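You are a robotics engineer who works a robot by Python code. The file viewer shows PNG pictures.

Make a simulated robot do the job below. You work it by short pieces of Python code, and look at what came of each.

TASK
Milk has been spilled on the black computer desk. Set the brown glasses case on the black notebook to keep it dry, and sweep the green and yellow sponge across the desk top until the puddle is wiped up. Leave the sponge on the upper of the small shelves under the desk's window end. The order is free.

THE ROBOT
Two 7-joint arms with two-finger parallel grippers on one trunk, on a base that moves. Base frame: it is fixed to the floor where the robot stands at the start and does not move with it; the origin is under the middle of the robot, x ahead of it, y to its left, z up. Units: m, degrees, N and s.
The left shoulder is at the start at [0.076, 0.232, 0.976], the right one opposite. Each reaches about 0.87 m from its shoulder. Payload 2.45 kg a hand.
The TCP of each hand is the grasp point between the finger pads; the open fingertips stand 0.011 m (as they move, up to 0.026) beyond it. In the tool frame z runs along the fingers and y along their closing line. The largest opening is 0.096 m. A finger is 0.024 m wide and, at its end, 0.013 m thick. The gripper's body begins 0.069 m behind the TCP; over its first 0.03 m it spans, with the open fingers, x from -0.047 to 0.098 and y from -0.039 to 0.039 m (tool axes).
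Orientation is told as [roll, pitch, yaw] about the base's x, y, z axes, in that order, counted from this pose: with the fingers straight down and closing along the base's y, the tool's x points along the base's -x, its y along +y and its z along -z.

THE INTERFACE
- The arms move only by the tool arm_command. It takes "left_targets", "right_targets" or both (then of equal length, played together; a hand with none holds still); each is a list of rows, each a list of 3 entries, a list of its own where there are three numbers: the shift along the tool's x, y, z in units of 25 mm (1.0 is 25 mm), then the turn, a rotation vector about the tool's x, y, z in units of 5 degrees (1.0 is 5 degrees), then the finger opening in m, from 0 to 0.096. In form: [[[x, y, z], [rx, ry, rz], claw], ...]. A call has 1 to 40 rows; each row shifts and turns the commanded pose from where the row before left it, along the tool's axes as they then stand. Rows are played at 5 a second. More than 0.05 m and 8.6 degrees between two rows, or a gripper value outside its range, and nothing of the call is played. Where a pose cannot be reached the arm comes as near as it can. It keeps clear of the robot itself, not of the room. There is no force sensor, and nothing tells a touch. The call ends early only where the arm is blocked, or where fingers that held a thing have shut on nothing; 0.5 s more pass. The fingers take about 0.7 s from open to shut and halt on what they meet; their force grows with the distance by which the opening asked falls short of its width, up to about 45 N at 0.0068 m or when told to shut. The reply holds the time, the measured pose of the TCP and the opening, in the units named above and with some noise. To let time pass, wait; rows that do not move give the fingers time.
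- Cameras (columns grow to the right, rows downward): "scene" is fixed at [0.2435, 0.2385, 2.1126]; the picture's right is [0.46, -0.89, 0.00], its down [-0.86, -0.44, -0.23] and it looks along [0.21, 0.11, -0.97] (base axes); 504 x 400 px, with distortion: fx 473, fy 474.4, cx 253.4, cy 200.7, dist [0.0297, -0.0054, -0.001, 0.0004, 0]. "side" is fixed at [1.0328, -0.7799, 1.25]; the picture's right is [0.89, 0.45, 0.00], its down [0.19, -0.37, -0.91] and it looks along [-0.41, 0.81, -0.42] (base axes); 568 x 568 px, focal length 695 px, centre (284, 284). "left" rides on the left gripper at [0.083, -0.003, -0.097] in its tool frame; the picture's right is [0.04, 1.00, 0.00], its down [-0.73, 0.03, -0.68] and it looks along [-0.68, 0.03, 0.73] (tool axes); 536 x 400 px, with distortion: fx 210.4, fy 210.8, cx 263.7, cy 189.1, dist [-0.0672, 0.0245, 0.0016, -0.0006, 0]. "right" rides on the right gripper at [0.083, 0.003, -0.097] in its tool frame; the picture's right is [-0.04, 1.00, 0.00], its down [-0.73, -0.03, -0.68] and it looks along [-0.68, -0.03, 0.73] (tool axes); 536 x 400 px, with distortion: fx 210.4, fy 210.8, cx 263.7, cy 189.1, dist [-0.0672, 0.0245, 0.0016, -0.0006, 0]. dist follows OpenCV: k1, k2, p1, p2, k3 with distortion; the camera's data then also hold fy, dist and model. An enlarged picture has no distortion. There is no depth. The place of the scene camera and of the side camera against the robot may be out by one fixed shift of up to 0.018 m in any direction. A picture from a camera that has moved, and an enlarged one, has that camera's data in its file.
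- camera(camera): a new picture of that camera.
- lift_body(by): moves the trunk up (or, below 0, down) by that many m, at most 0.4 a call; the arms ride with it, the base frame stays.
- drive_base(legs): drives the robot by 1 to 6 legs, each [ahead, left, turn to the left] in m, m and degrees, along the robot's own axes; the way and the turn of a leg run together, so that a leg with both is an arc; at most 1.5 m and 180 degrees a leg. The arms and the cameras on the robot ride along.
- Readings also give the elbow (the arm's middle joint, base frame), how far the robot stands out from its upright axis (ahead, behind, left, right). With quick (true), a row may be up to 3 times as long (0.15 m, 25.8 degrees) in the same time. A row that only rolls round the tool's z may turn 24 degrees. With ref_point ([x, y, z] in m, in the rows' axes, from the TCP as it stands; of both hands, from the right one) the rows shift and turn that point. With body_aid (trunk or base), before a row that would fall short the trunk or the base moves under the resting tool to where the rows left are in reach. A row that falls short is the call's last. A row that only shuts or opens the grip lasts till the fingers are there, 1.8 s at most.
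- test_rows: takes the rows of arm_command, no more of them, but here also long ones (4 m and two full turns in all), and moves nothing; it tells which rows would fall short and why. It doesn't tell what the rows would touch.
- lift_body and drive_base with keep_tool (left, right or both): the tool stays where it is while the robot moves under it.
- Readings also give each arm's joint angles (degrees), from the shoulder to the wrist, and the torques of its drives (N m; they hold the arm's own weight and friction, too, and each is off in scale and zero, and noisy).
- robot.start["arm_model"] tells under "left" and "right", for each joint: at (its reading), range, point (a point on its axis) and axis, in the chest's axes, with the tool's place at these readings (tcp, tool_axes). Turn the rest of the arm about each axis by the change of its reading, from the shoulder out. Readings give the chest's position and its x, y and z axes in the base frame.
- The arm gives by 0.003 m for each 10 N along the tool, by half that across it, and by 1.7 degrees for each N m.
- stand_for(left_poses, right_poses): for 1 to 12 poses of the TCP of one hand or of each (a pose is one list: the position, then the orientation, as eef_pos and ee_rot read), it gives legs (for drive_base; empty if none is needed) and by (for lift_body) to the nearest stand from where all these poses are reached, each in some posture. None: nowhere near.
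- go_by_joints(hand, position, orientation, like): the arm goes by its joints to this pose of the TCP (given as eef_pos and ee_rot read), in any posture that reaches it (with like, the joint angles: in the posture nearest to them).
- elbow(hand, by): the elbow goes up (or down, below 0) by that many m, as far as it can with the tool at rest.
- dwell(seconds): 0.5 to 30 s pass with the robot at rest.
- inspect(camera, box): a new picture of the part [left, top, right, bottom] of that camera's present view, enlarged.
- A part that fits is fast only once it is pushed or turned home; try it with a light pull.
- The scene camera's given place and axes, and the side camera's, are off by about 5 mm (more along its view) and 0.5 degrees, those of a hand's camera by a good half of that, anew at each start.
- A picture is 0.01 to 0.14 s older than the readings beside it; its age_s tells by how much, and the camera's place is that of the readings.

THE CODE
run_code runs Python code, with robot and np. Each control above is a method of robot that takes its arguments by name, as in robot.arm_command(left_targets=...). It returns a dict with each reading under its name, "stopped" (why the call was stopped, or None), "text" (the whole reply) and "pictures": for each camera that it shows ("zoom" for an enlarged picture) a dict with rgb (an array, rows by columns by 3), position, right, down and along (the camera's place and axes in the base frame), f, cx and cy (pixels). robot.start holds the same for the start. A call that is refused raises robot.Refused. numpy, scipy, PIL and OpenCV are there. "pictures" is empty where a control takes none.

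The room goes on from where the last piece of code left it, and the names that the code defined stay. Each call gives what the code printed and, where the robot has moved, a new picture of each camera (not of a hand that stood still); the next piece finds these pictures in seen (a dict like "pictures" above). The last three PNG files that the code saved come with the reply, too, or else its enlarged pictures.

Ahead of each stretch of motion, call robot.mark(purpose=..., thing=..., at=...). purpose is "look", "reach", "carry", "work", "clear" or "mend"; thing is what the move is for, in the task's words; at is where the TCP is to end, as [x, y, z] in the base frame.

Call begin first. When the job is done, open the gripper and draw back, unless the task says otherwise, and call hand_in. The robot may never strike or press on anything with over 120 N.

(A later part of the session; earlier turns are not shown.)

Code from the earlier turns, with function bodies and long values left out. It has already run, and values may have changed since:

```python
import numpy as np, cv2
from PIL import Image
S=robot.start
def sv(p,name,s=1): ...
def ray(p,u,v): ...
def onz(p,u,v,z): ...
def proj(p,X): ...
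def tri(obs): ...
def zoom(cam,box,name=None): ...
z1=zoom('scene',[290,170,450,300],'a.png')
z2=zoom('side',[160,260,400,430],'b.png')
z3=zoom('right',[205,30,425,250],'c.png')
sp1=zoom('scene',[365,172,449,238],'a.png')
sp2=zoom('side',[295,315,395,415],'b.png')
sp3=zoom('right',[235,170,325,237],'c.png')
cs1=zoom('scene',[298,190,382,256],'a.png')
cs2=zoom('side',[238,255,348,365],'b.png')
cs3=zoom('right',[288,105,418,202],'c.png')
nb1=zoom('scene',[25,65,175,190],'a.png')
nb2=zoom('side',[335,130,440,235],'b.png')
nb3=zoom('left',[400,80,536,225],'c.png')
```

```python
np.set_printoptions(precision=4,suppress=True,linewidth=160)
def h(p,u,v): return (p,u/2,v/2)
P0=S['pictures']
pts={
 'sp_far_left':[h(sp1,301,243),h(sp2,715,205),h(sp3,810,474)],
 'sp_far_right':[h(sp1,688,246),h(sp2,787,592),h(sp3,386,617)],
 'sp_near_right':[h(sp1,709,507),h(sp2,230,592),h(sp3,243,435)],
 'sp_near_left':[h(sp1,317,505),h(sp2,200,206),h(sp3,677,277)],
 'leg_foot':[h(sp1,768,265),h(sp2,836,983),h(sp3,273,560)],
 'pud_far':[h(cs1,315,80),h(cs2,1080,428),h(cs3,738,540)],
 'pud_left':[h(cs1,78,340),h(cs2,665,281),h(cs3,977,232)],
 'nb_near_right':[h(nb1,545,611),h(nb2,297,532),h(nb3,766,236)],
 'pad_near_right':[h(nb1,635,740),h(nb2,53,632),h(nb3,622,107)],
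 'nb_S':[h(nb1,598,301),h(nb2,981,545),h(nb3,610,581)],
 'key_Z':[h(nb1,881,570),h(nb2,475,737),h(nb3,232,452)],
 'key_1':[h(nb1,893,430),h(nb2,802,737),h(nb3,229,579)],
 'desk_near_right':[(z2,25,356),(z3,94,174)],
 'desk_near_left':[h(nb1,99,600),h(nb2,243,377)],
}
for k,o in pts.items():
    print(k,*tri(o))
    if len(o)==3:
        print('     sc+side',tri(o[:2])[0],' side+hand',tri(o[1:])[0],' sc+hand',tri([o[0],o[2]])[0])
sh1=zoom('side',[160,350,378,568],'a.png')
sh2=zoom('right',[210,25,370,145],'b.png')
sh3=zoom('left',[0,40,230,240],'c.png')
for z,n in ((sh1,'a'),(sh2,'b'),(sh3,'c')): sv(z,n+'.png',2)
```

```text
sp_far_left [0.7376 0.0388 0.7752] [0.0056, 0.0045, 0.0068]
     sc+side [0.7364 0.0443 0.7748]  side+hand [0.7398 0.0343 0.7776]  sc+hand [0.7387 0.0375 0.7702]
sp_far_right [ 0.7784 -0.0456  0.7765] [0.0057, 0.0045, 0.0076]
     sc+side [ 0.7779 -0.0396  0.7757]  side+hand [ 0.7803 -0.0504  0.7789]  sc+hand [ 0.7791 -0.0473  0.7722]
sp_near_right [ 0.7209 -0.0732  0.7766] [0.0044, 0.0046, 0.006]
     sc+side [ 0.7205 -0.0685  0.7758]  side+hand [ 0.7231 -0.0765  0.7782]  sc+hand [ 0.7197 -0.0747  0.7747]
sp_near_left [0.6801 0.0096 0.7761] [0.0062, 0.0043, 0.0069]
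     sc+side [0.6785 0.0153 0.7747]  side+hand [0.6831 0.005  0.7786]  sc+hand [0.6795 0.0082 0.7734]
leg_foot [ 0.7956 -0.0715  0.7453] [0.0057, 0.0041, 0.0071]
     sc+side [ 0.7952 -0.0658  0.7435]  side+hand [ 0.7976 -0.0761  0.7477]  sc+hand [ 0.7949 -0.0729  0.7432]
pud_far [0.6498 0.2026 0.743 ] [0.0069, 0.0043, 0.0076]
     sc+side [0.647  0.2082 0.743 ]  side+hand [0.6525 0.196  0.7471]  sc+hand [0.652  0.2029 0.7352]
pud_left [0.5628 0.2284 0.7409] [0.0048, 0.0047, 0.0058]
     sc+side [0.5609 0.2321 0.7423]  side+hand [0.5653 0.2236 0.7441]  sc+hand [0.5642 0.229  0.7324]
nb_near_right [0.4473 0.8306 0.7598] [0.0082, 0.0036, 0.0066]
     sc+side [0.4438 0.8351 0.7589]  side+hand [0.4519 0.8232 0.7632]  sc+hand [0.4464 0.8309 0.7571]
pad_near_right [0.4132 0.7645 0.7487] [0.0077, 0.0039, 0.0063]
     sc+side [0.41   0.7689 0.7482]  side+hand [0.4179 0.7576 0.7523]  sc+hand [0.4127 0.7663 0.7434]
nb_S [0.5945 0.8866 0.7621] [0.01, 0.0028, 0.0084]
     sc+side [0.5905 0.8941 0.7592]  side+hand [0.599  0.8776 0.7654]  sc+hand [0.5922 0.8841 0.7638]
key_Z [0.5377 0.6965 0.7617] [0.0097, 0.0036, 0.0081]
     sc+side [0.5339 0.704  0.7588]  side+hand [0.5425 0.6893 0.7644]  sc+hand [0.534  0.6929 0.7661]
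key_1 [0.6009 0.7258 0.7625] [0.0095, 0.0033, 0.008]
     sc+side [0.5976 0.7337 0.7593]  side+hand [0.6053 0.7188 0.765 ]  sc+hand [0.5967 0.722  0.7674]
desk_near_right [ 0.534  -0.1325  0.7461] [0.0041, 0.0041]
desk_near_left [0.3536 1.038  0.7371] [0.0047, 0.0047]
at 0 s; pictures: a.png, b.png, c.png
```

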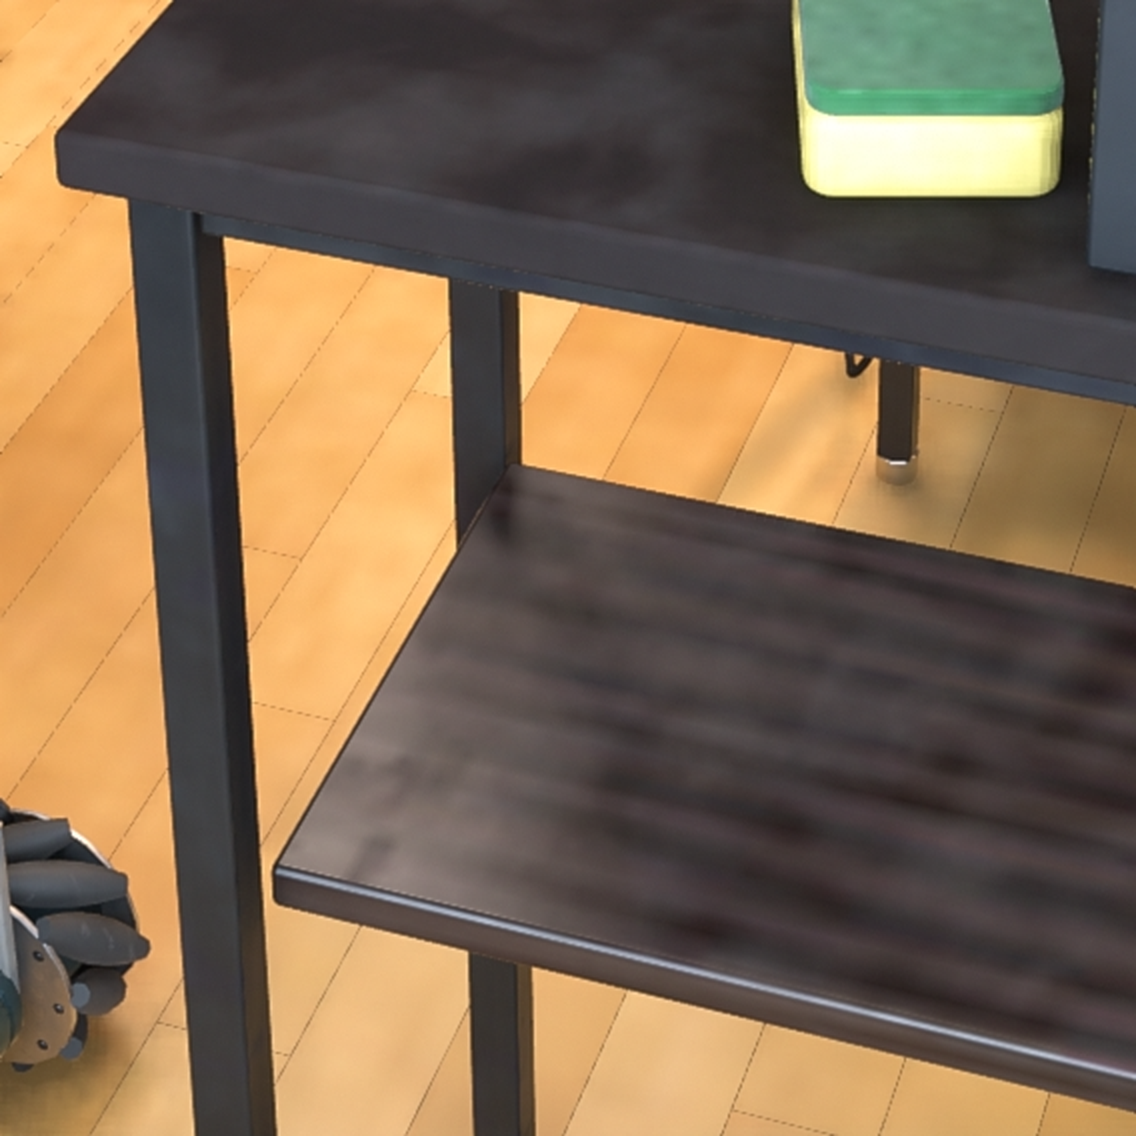

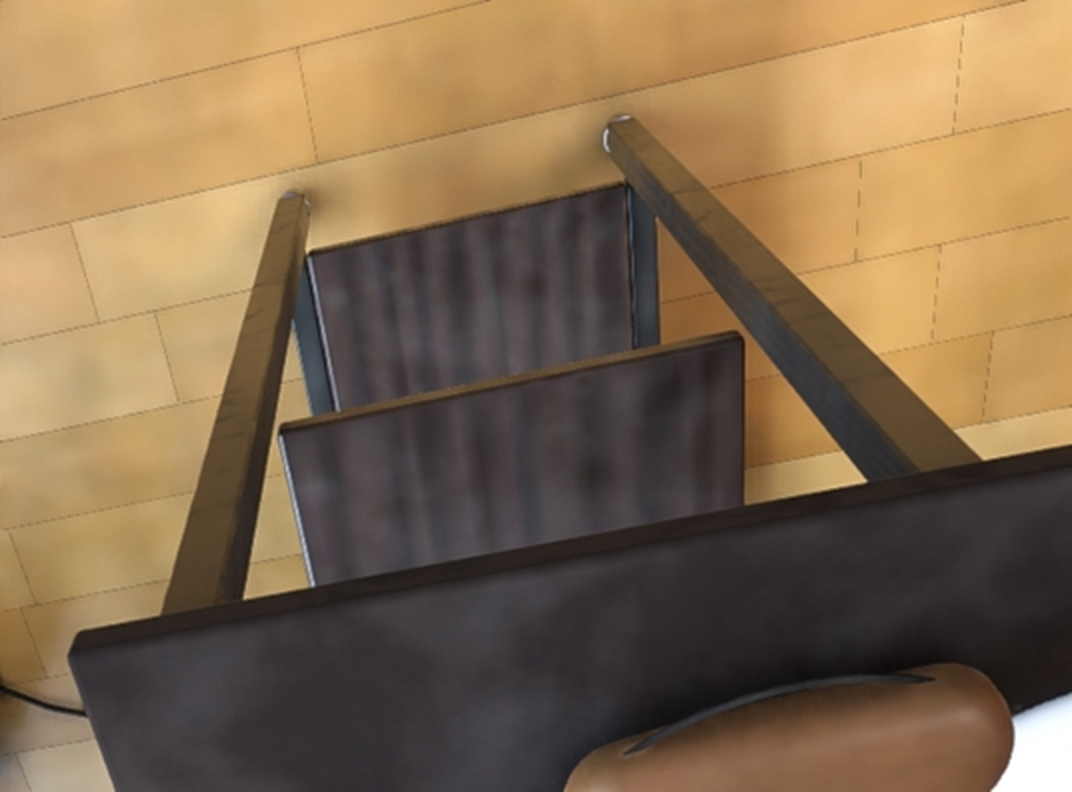

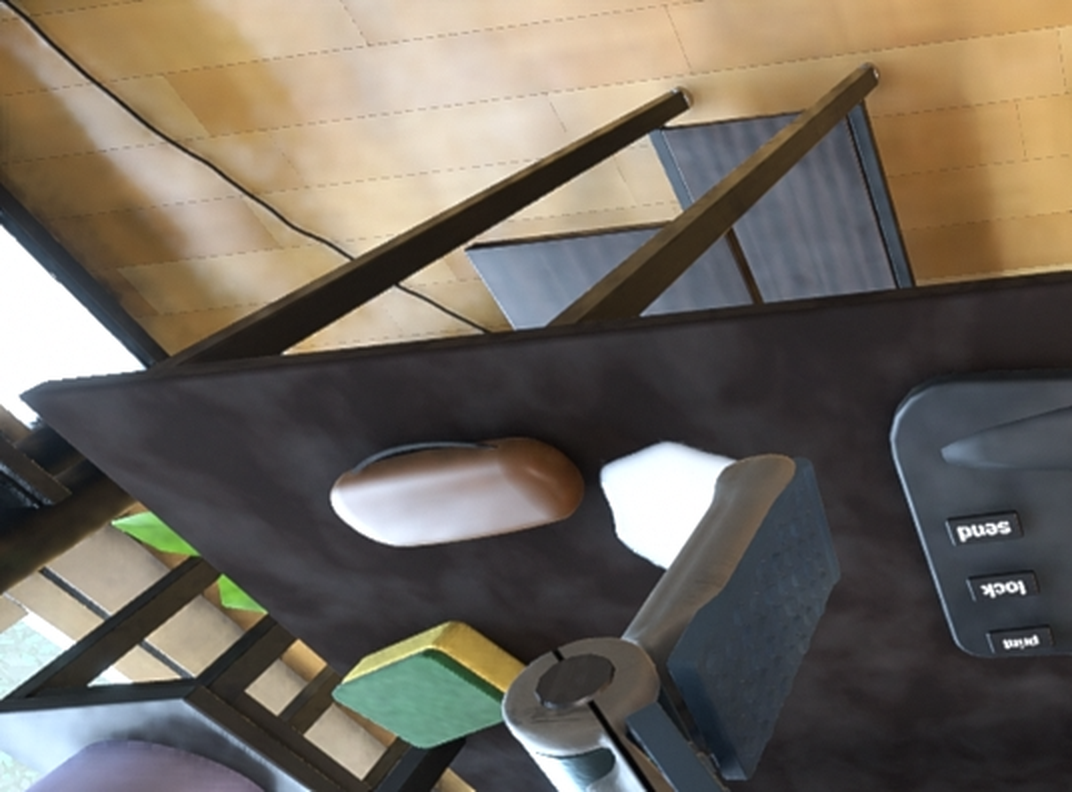

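```python
g1=zoom('side',[60,45,210,195],'a.png')
g2=zoom('side',[205,10,315,120],'b.png')
g3=zoom('side',[290,195,400,305],'c.png')
for z,n in ((g1,'a'),(g2,'b'),(g3,'c')): sv(z,n+'.png',2)
```

```text
at 0 s; pictures: a.png, b.png, c.png
```

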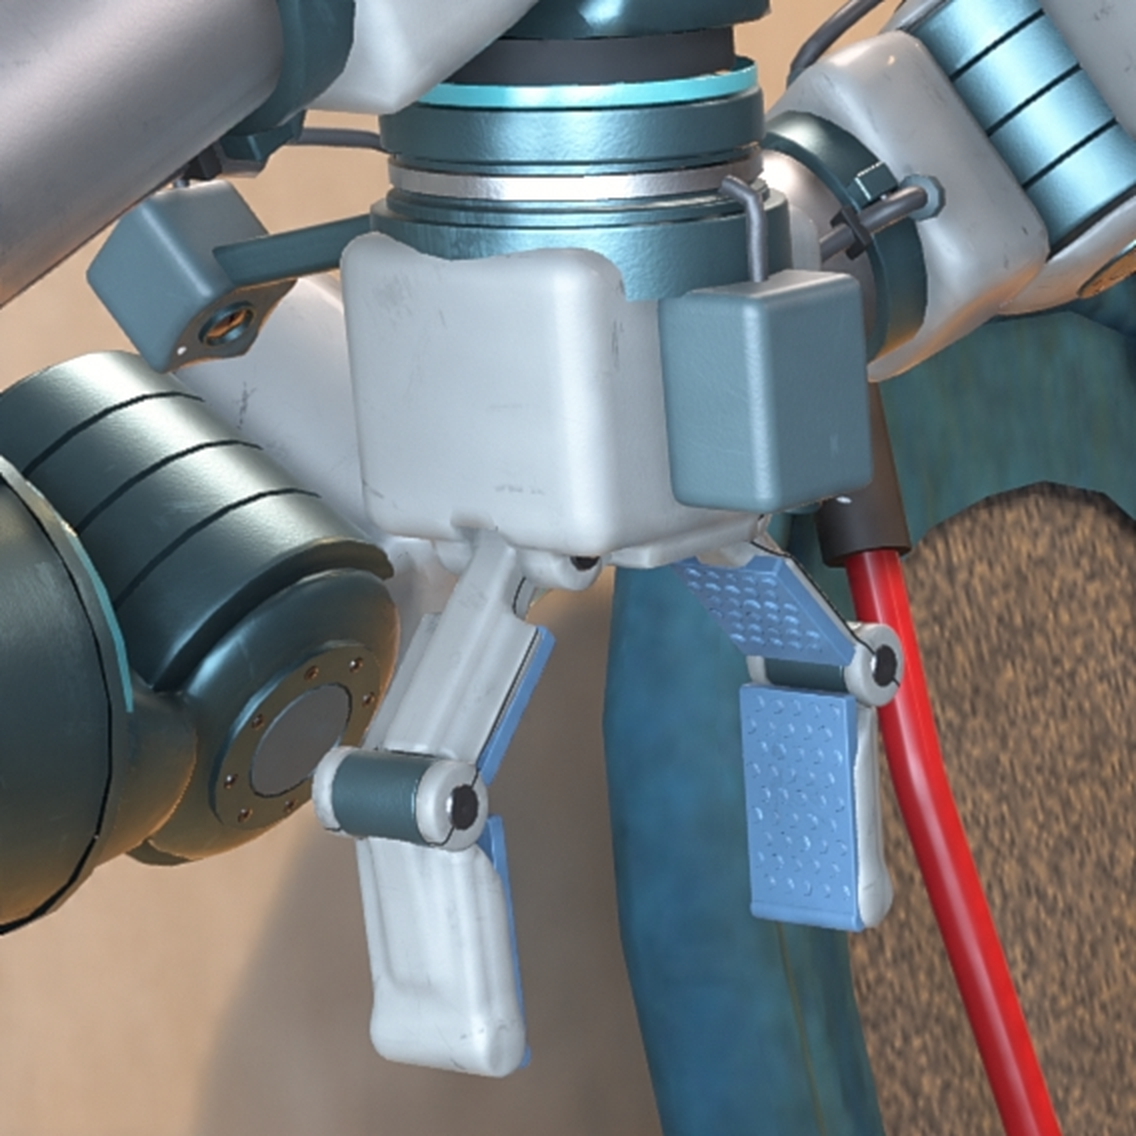

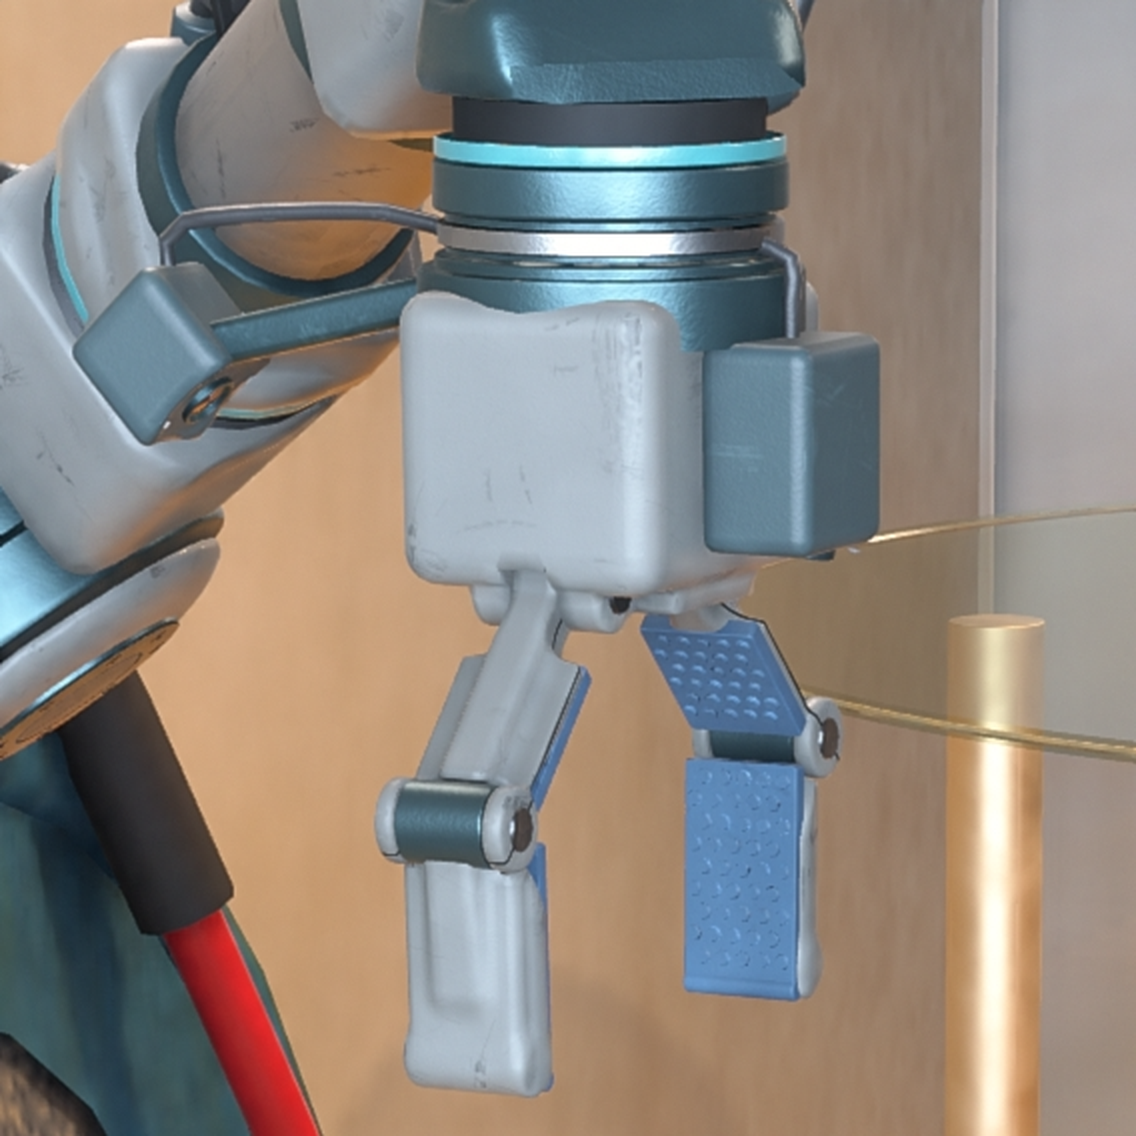

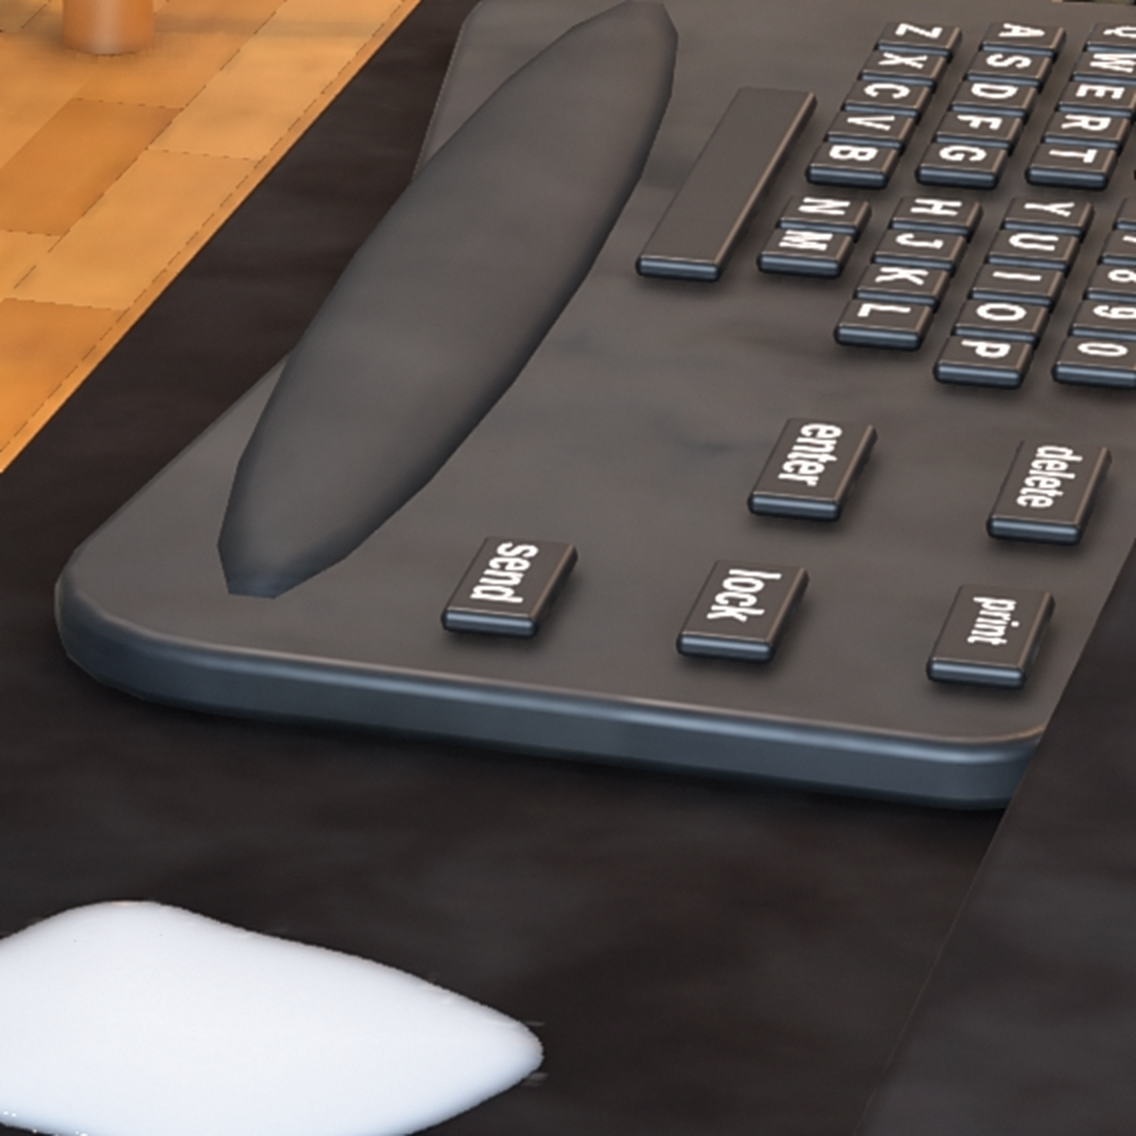

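```python
k1=zoom('scene',[215,110,365,228],'a.png')
k2=zoom('right',[420,90,536,290],'b.png')
k3=zoom('left',[195,130,335,235],'c.png')
for z,n in ((k1,'a'),(k2,'b'),(k3,'c')): sv(z,n+'.png',2)
```

```text
at 0 s; pictures: a.png, b.png, c.png
```

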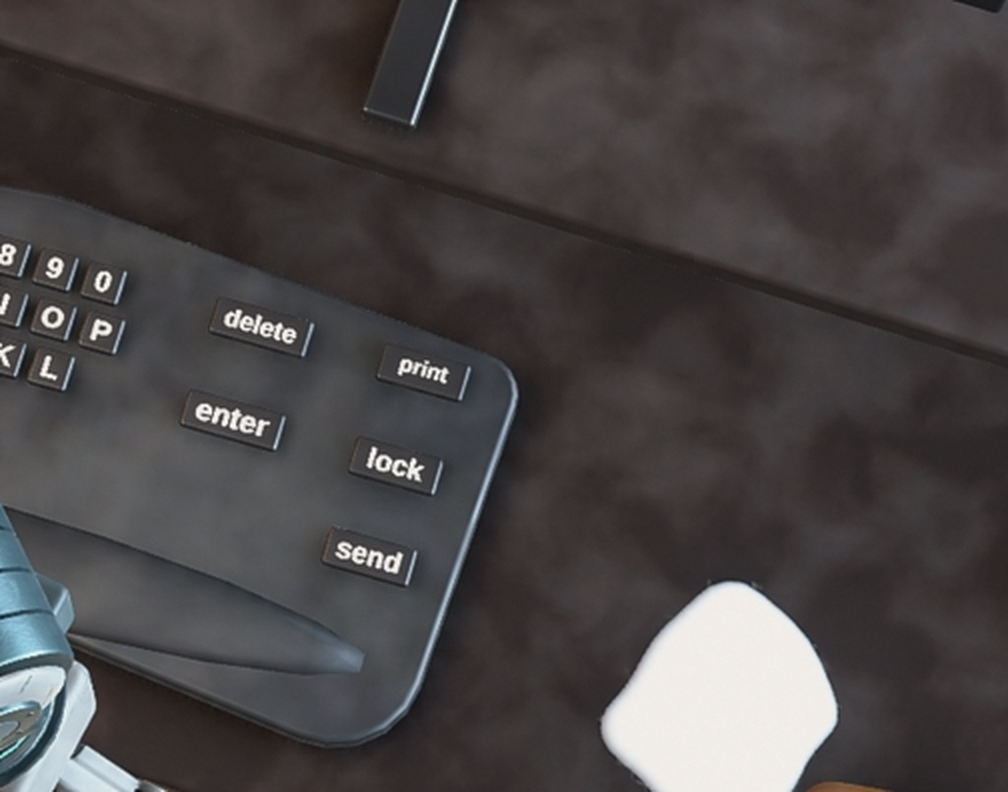

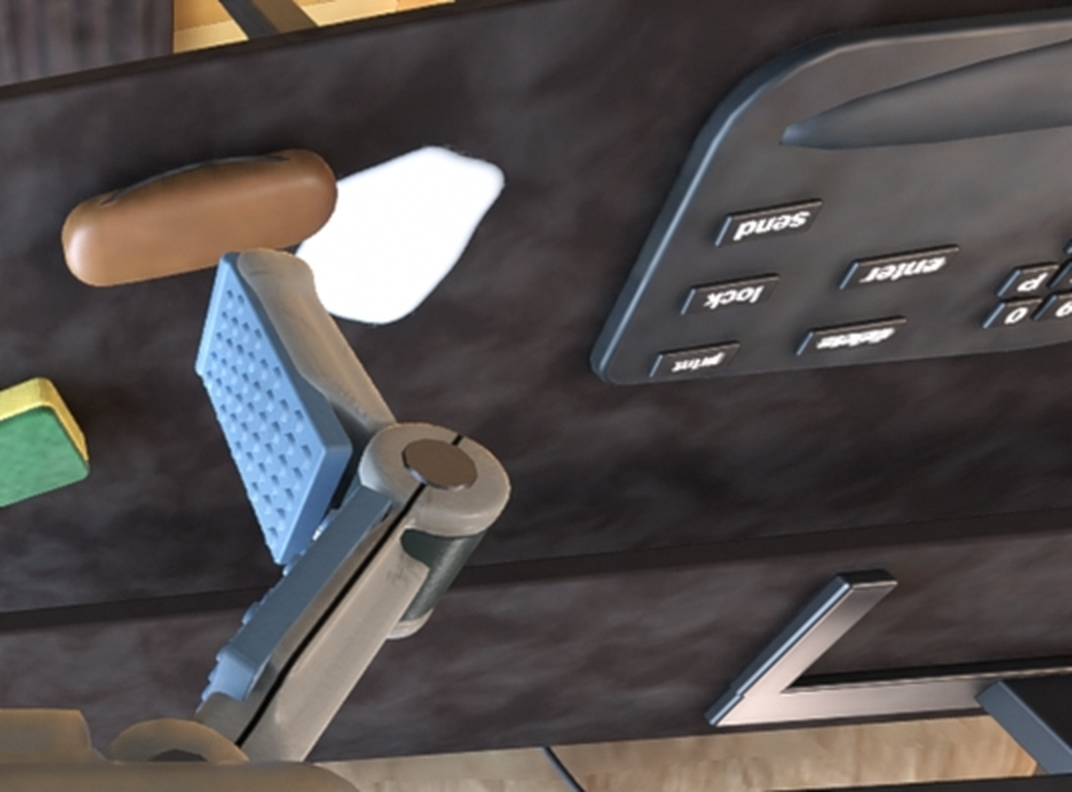

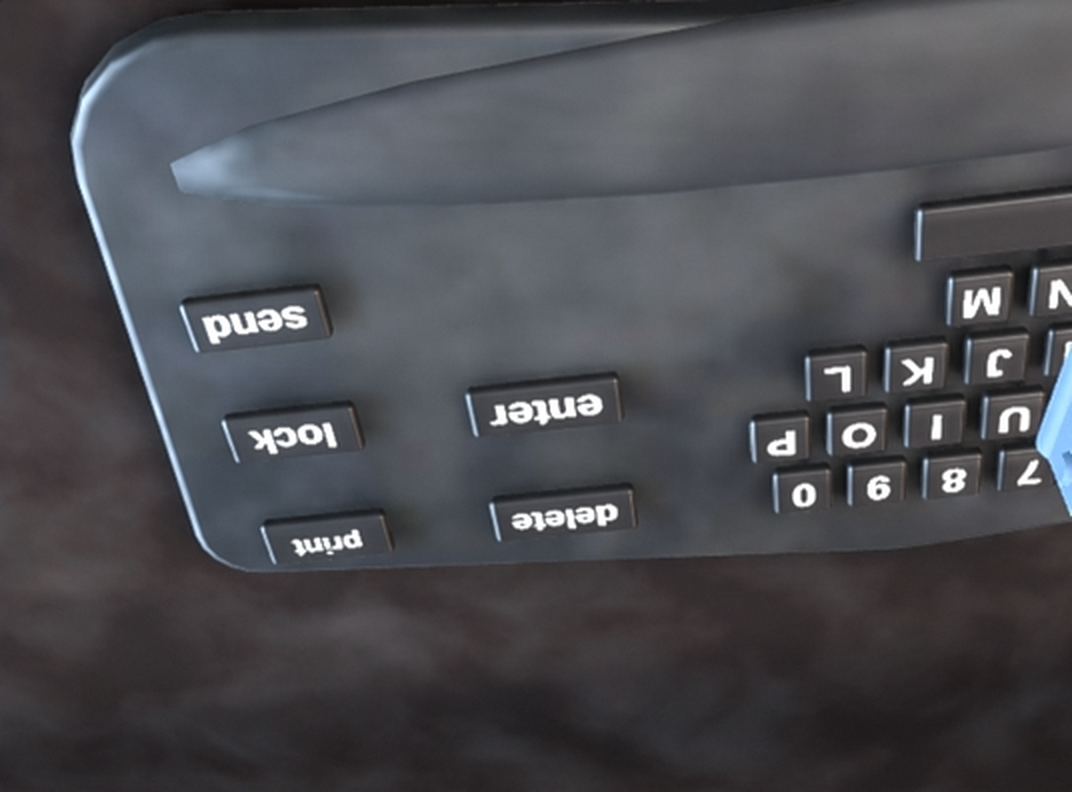

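```python
from scipy.spatial.transform import Rotation as Rot
from scipy.optimize import least_squares
R0=np.diag([-1.,1,-1])
def RofE(e): return Rot.from_euler('xyz',e,degrees=True).as_matrix()@R0
def EofR(R): return Rot.from_matrix(R@R0).as_euler('xyz',degrees=True)
for p in (z1,sp1,cs1,nb1,k1,P0['scene']): p['cam']='scene'
for p in (z2,sp2,cs2,nb2,sh1,g1,g2,g3,P0['side']): p['cam']='side'
for p in (z3,sp3,cs3,sh2,k2,P0['right']): p['cam']='right'
for p in (nb3,sh3,k3,P0['left']): p['cam']='left'
pts.update({
 'send':[h(k1,368,557),h(g3,505,573),h(k2,772,224),h(k3,255,323)],
 'lock':[h(k1,395,465),h(g3,740,596),h(k2,734,295),h(k3,292,436)],
 'print':[h(k1,423,371),h(g3,992,621),h(k2,698,362),h(k3,327,541)],
 'enter':[h(k1,232,419),h(g3,810,455),h(k2,904,269),h(k3,546,409)],
 'key0':[h(k1,103,282),h(g3,1101,349),h(k2,1017,315),h(k3,803,494)],
 'keyP':[h(k1,100,331),h(g3,984,349),h(k2,1032,283),h(k3,781,442)],
 'desk_near_right':[h(sh1,56,132),h(sh2,68,655),h(sh3,20,397)],
 'shelf_nr':[h(sh1,274,864),h(sh2,279,434),h(sh3,466,249)],
 'shelf_nl':[h(sh1,513,463),h(sh2,744,337)],
 'lshelf_nr':[h(sh2,307,255),h(sh3,660,129)],
 'foot_r':[h(sh2,294,207),h(sh3,680,99),(z1,201,361)],
 'foot_l':[h(sh2,621,135),h(sh3,869,75),(z1,47,310)],
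 'strapR':[h(cs1,832,710),h(cs3,138,293),h(sh3,352,472)],
 'strapL':[h(cs1,474,627),h(cs3,536,197),h(sh3,498,447)],
})
del pts['pud_far'],pts['pud_left']
pts['sp_near_left'].append(h(sh3,425,652))
pR=np.array(S['right_eef_pos']);pL=np.array(S['left_eef_pos'])
known=[(h(g1,752,915),pR+[-0.012,0.048,-0.011]),(h(g1,857,929),pR+[0.012,0.048,-0.011]),(h(g1,531,1060),pR+[0.012,-0.048,-0.011]),
       (h(g2,685,989),pL+[-0.012,0.048,-0.011]),(h(g2,797,999),pL+[0.012,0.048,-0.011]),(h(g2,554,1086),pL+[0.012,-0.048,-0.011])]
for (p,u,v),X in known: print(proj(p,X)*2,2*u,2*v)
cams=['scene','side','right','left']
def corr(p,c):
    # c: dict cam->(dpos in camera axes, drot in camera axes)
    dp,dr=c[p['cam']]
    M=np.stack([p['right'],p['down'],p['along']],1)
    U,_,Vt=np.linalg.svd(M);M=U@Vt
    q=dict(p); q['position']=np.array(p['position'])+M@dp
    M2=M@Rot.from_rotvec(dr).as_matrix()
    q['right'],q['down'],q['along']=M2.T
    return q
Ms={c:np.stack([P0[c]['right'],P0[c]['down'],P0[c]['along']],1) for c in cams}
def unpack(x):
    sh=x[24:27];c={}
    for i,k in enumerate(cams):
        dp=x[6*i:6*i+3].copy()
        if i<2: dp=dp+Ms[k].T@sh
        c[k]=(dp,x[6*i+3:6*i+6])
    return c
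def BA():
    names=list(pts)
    X0=np.array([tri(pts[k])[0] for k in names])
    def res(x):
        c=unpack(x);X=dict(zip(names,x[27:].reshape(-1,3)));r=[]
        for k in names:
            for p,u,v in pts[k]:
                o,d=ray(corr(p,c),u,v);w=X[k]-o;e=w-d*(w@d)
                r+=list(e/(0.003 if k.startswith('foot') else 0.0008))
        for (p,u,v),Y in known:
            o,d=ray(corr(p,c),u,v);w=Y-o;r+=list((w-d*(w@d))/0.001)
        for i in range(4):
            s=(0.005,0.5) if i<2 else (0.003,0.3)
            r+=list(x[6*i:6*i+3]/s[0]/np.array([.7,.7,1.2]))+list(np.degrees(x[6*i+3:6*i+6])/s[1]/.8)
        r+=list(x[24:27]/0.008)
        r+=[X['foot_r'][2]/0.005,X['foot_l'][2]/0.005]
        for a,b in (('desk_near_right','desk_near_left'),('desk_near_right','leg_foot'),('send','key_Z'),('print','key_1'),('nb_S','nb_near_right'),('shelf_nr','shelf_nl'),('sp_far_left','sp_near_right')):
            r.append((X[a][2]-X[b][2])/0.001)
        return np.array(r)
    sol=least_squares(res,np.r_[np.zeros(27),X0.ravel()],x_scale=0.01)
    return unpack(sol.x),sol
CC,sol=BA()
print(sol.cost,sol.x[24:27])
for k in cams: print(k,CC[k][0],np.degrees(CC[k][1]))
def C(p,cam=None):
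    if cam: p['cam']=cam
    return corr(p,CC)
XX={}
for k,o in pts.items():
    XX[k],e=tri([(C(p),u,v) for p,u,v in o]);print(k,XX[k],e)
for (p,u,v),X in known: print(proj(C(p),X)*2,2*u,2*v)
```

```text
[[709.9753 928.0028]] 752.0 915.0
[[816.0472 943.2323]] 857.0 929.0
[[ 487.9347 1077.3847]] 531.0 1060.0
[[652.0045 987.9174]] 685.0 989.0
[[763.4983 998.167 ]] 797.0 999.0
[[ 521.9753 1086.0116]] 554.0 1086.0
16.02442243786153 [ 0.0039 -0.0107 -0.0026]
scene [0.0117 0.001  0.0016] [0.1059 0.042  0.2702]
side [-0.0025  0.0086 -0.0129] [ 0.2096 -0.1676  0.125 ]
right [0.0009 0.0006 0.0005] [-0.0165 -0.1036 -0.2337]
left [-0.0003 -0.002   0.0001] [-0.0312  0.1973 -0.0911]
sp_far_left [0.7391 0.0322 0.7747] [0.0003, 0.0004, 0.0005]
sp_far_right [ 0.7805 -0.0523  0.7752] [0.0006, 0.0004, 0.0008]
sp_near_right [ 0.723  -0.0799  0.7752] [0.0009, 0.0001, 0.0008]
sp_near_left [0.6814 0.0029 0.7757] [0.0007, 0.0004, 0.0007, 0.0005]
leg_foot [ 0.798  -0.0784  0.7436] [0.0004, 0.0003, 0.0004]
nb_near_right [0.4479 0.8202 0.7639] [0.0003, 0.0004, 0.0005]
pad_near_right [0.414  0.7545 0.7529] [0.0004, 0.0002, 0.0005]
nb_S [0.5948 0.8779 0.7645] [0.0006, 0.0001, 0.0005]
key_Z [0.5382 0.6891 0.7633] [0.0009, 0.0003, 0.0007]
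key_1 [0.6015 0.7188 0.7637] [0.0004, 0.0002, 0.0003]
desk_near_right [ 0.5337 -0.1378  0.7429] [0.0002, 0.0003, 0.0005]
desk_near_left [0.3589 1.0211 0.7437] [0.0007, 0.0007]
send [0.5818 0.3438 0.7634] [0.0001, 0.0004, 0.0002, 0.0005]
lock [0.6242 0.3518 0.7633] [0.0004, 0.0001, 0.0004, 0.0002]
print [0.669  0.3601 0.7634] [0.0002, 0.0001, 0.0002, 0.0002]
enter [0.6105 0.4257 0.7634] [0.0005, 0.0003, 0.0002, 0.0003]
key0 [0.6416 0.506  0.7637] [0.0002, 0.0001, 0.0001, 0.0002]
keyP [0.6208 0.4962 0.7635] [0.0002, 0.0002, 0.0005, 0.0003]
shelf_nr [ 0.558  -0.093   0.4673] [0.0003, 0.0005, 0.0005]
shelf_nl [0.5273 0.1128 0.4658] [0.0004, 0.0004]
lshelf_nr [ 0.5566 -0.0939  0.1062] [0.0002, 0.0002]
foot_r [ 0.5461 -0.1059  0.0131] [0.0012, 0.0003, 0.001]
foot_l [0.5129 0.1211 0.0097] [0.0003, 0.0, 0.0003]
strapR [0.5603 0.0216 0.7613] [0.0001, 0.0004, 0.0003]
strapL [0.5398 0.1058 0.763 ] [0.0003, 0.0002, 0.0004]
[[750.7621 916.1458]] 752.0 915.0
[[855.5626 930.5341]] 857.0 929.0
[[ 534.9782 1060.4259]] 531.0 1060.0
[[683.879  988.7706]] 685.0 989.0
[[794.3456 998.3885]] 797.0 999.0
[[ 556.4617 1084.223 ]] 554.0 1086.0
at 0 s; pictures: none, as the robot has not moved
```

```python
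ZD=0.7435
th=np.radians(8.58); xd=np.array([np.cos(th),np.sin(th),0]); yd=np.array([-np.sin(th),np.cos(th),0]); OD=np.array([0.5337,-0.1378,0])
def toD(X): X=np.array(X)-OD; return np.array([X@xd,X@yd,X[2]])
def frD(a,b,z): return OD+a*xd+b*yd+np.array([0,0,z])
def oz(o,z): return onz(C(o[0]),o[1],o[2],z)
def T(*o): return tri([(C(p),u,v) for p,u,v in o])
for k in XX: print(k,toD(XX[k]))
# puddle
def puddle(p,thr=140):
    im=p['rgb'].astype(int); m=((im.min(2)>thr)).astype(np.uint8)
    cs,_=cv2.findContours(m,cv2.RETR_EXTERNAL,cv2.CHAIN_APPROX_NONE)
    c=max(cs,key=cv2.contourArea)[:,0]
    return np.array([onz(C(p),u,v,ZD+0.001) for u,v in c[::6]])
pud=puddle(cs1,110); print('puddle',pud.min(0),pud.max(0),pud.mean(0))
pd=np.array([toD(x) for x in pud]);print(pd.min(0),pd.max(0))
# riser
print('riser corner top',T(h(sp2,757,143),(P0['scene'],1131/2.5,469/2.5),(P0['right'],618/2.5,637/2.5)))
print('riser corner bottom',T(h(sp2,753,272),h(sp1,992,221)))
print('riser left',oz(h(nb1,223,13),0.843))
print('nb corners',[ (oz(h(nb1,u,v),0.764),toD(oz(h(nb1,u,v),0.764))) for u,v in ((545,611),(265,492),(468,122),(740,235))])
print('monitor bottom right',T((P0['scene'],910/2.5,277/2.5),(P0['right'],966/2.5,744/2.5)))
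print('kb right edge',[toD(oz(h(k1,u,v),0.757)) for u,v in ((520,395),(420,690),(360,745))])
# case silhouette fit
def casemask(p):
    im=p['rgb'].astype(int); m=((im[...,0]-im[...,2]>18)&(im[...,0]-im[...,1]>8)).astype(np.uint8)
    return m
for z,n in ((cs1,'a'),(cs2,'b'),(cs3,'c')):
    m=casemask(z); Image.fromarray(m*255).save(n+'.png')
```

```text
sp_far_left [0.2284 0.1375 0.7747]
sp_far_right [0.2568 0.0478 0.7752]
sp_near_right [0.1958 0.029  0.7752]
sp_near_left [0.167  0.1171 0.7757]
leg_foot [0.2702 0.0193 0.7436]
nb_near_right [0.0581 0.9601 0.7639]
pad_near_right [0.0148 0.9002 0.7529]
nb_S [0.212  0.9952 0.7645]
key_Z [0.1278 0.817  0.7633]
key_1 [0.1948 0.8369 0.7637]
desk_near_right [-0.     -0.      0.7429]
desk_near_left [0.     1.172  0.7437]
send [0.1194 0.469  0.7634]
lock [0.1625 0.4706 0.7633]
print [0.2081 0.4722 0.7634]
enter [0.16   0.5457 0.7634]
key0 [0.2027 0.6205 0.7637]
keyP [0.1807 0.6139 0.7635]
shelf_nr [0.0307 0.0407 0.4673]
shelf_nl [0.0311 0.2487 0.4658]
lshelf_nr [0.0292 0.04   0.1062]
foot_r [0.017  0.0297 0.0131]
foot_l [0.0181 0.2591 0.0097]
strapR [0.0501 0.1537 0.7613]
strapL [0.0423 0.24   0.763 ]
puddle [0.5468 0.1301 0.7445] [0.6504 0.2207 0.7445] [0.5968 0.1758 0.7445]
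[0.0603 0.253  0.7445] [0.1644 0.3491 0.7445]
riser corner top (array([ 0.7932, -0.1002,  0.8583]), [0.0021, 0.0038, 0.0032])
riser corner bottom (array([ 0.791 , -0.098 ,  0.8427]), [0.0002, 0.0002])
riser left [0.6194 1.0699 0.843 ]
nb corners [(array([0.4481, 0.8199, 0.764 ]), array([0.0582, 0.9597, 0.764 ])), (array([0.4389, 0.969 , 0.764 ]), array([0.0714, 1.1086, 0.764 ])), (array([0.6468, 0.9836, 0.764 ]), array([0.2792, 1.0919, 0.764 ])), (array([0.6552, 0.8346, 0.764 ]), array([0.2652, 0.9434, 0.764 ]))]
monitor bottom right (array([0.8578, 0.2057, 0.9307]), [0.0005, 0.0005])
kb right edge [array([0.213, 0.428, 0.757]), array([0.0712, 0.4295, 0.757 ]), array([0.0398, 0.4468, 0.757 ])]
at 0 s; pictures: a.png, b.png, c.png
```

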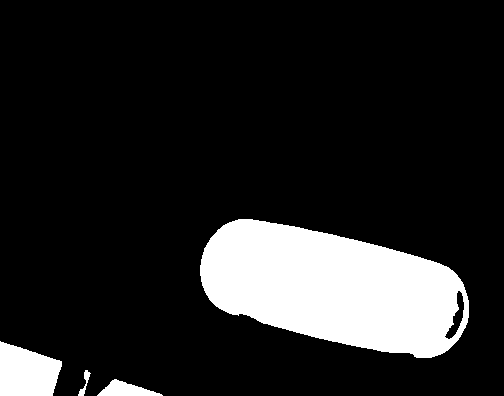

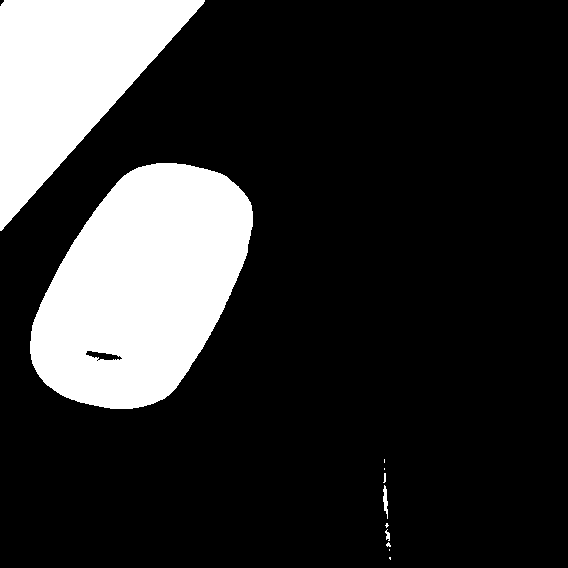

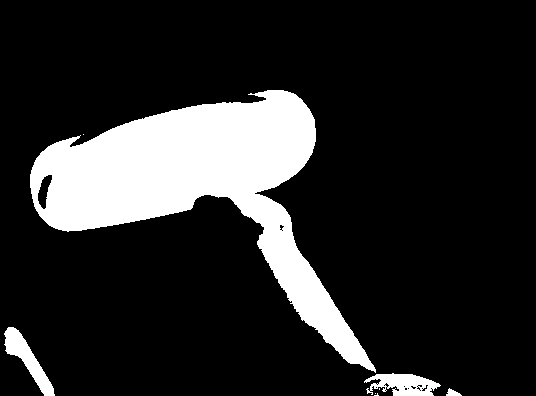

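```python
def hull(p,seed,cut=None):
    m=casemask(p)
    if cut is not None: cut(m)
    n,l=cv2.connectedComponents(m);mm=(l==l[seed[1],seed[0]])
    return np.argwhere(mm)[:,::-1].astype(float)+0.5
def cut3(m): m[193:,200:]=0
H=[(C(cs1),hull(cs1,(330,290))),(C(cs2),hull(cs2,(150,280))),(C(cs3),hull(cs3,(170,160),cut3))]
A=np.radians(np.arange(0,360,10));Dv=np.stack([np.cos(A),np.sin(A)])
rng=np.random.default_rng(0);U=rng.normal(size=(6000,3))
def model(x):
    cx,cy,cz,a,b,c,yaw,n=x
    V=U/(np.abs(U)**n).sum(1,keepdims=True)**(1/n)*[a,b,c]
    return V@Rot.from_euler('z',yaw).as_matrix().T+[cx,cy,cz]
def rs(x):
    M=model(x);return np.concatenate([((proj(p,M)@Dv).max(0)-(q@Dv).max(0)) for p,q in H])
s=least_squares(rs,[0.57,0.07,0.762,0.025,0.065,0.018,0.24,3.5],x_scale=[.01]*6+[.1,1])
print(s.x,np.degrees(s.x[6]),np.abs(s.fun).max())
print('strap mid',oz(h(cs1,640,700),0.762),oz(h(cs1,638,707),0.762))
CASE=s.x[:3];CYAW=np.degrees(s.x[6])
SP=np.mean([XX[k] for k in XX if k.startswith('sp_')],0);print(SP,toD(SP))
for a,b in (('sp_far_left','sp_near_left'),('sp_far_right','sp_near_right'),('sp_far_left','sp_far_right'),('sp_near_left','sp_near_right')):
    d=XX[a]-XX[b];print(np.linalg.norm(d),np.degrees(np.arctan2(d[1],d[0])))
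m1=zoom('side',[380,0,568,230],'a.png'); sv(m1,'a.png',2); m1['cam']='side'
m2=zoom('scene',[300,150,504,400],'b.png'); sv(m2,'b.png',2); m2['cam']='scene'
m3=zoom('side',[0,300,268,568],'c.png'); sv(m3,'c.png',2); m3['cam']='side'
```

```text
[0.572  0.0688 0.7595 0.0247 0.0633 0.0177 0.2352 3.4151] 13.476424481299414 5.380453478689077
strap mid [0.5416 0.0633 0.762 ] [0.5399 0.0631 0.762 ]
[ 0.731  -0.0243  0.7752] [0.212  0.0828 0.7752]
0.06472688567520146 26.945127810060615
0.06384801965425975 25.628720123011007
0.09409805434255301 116.1474083414725
0.09262285442343035 116.68397733646337
at 0 s; pictures: a.png, b.png, c.png
```

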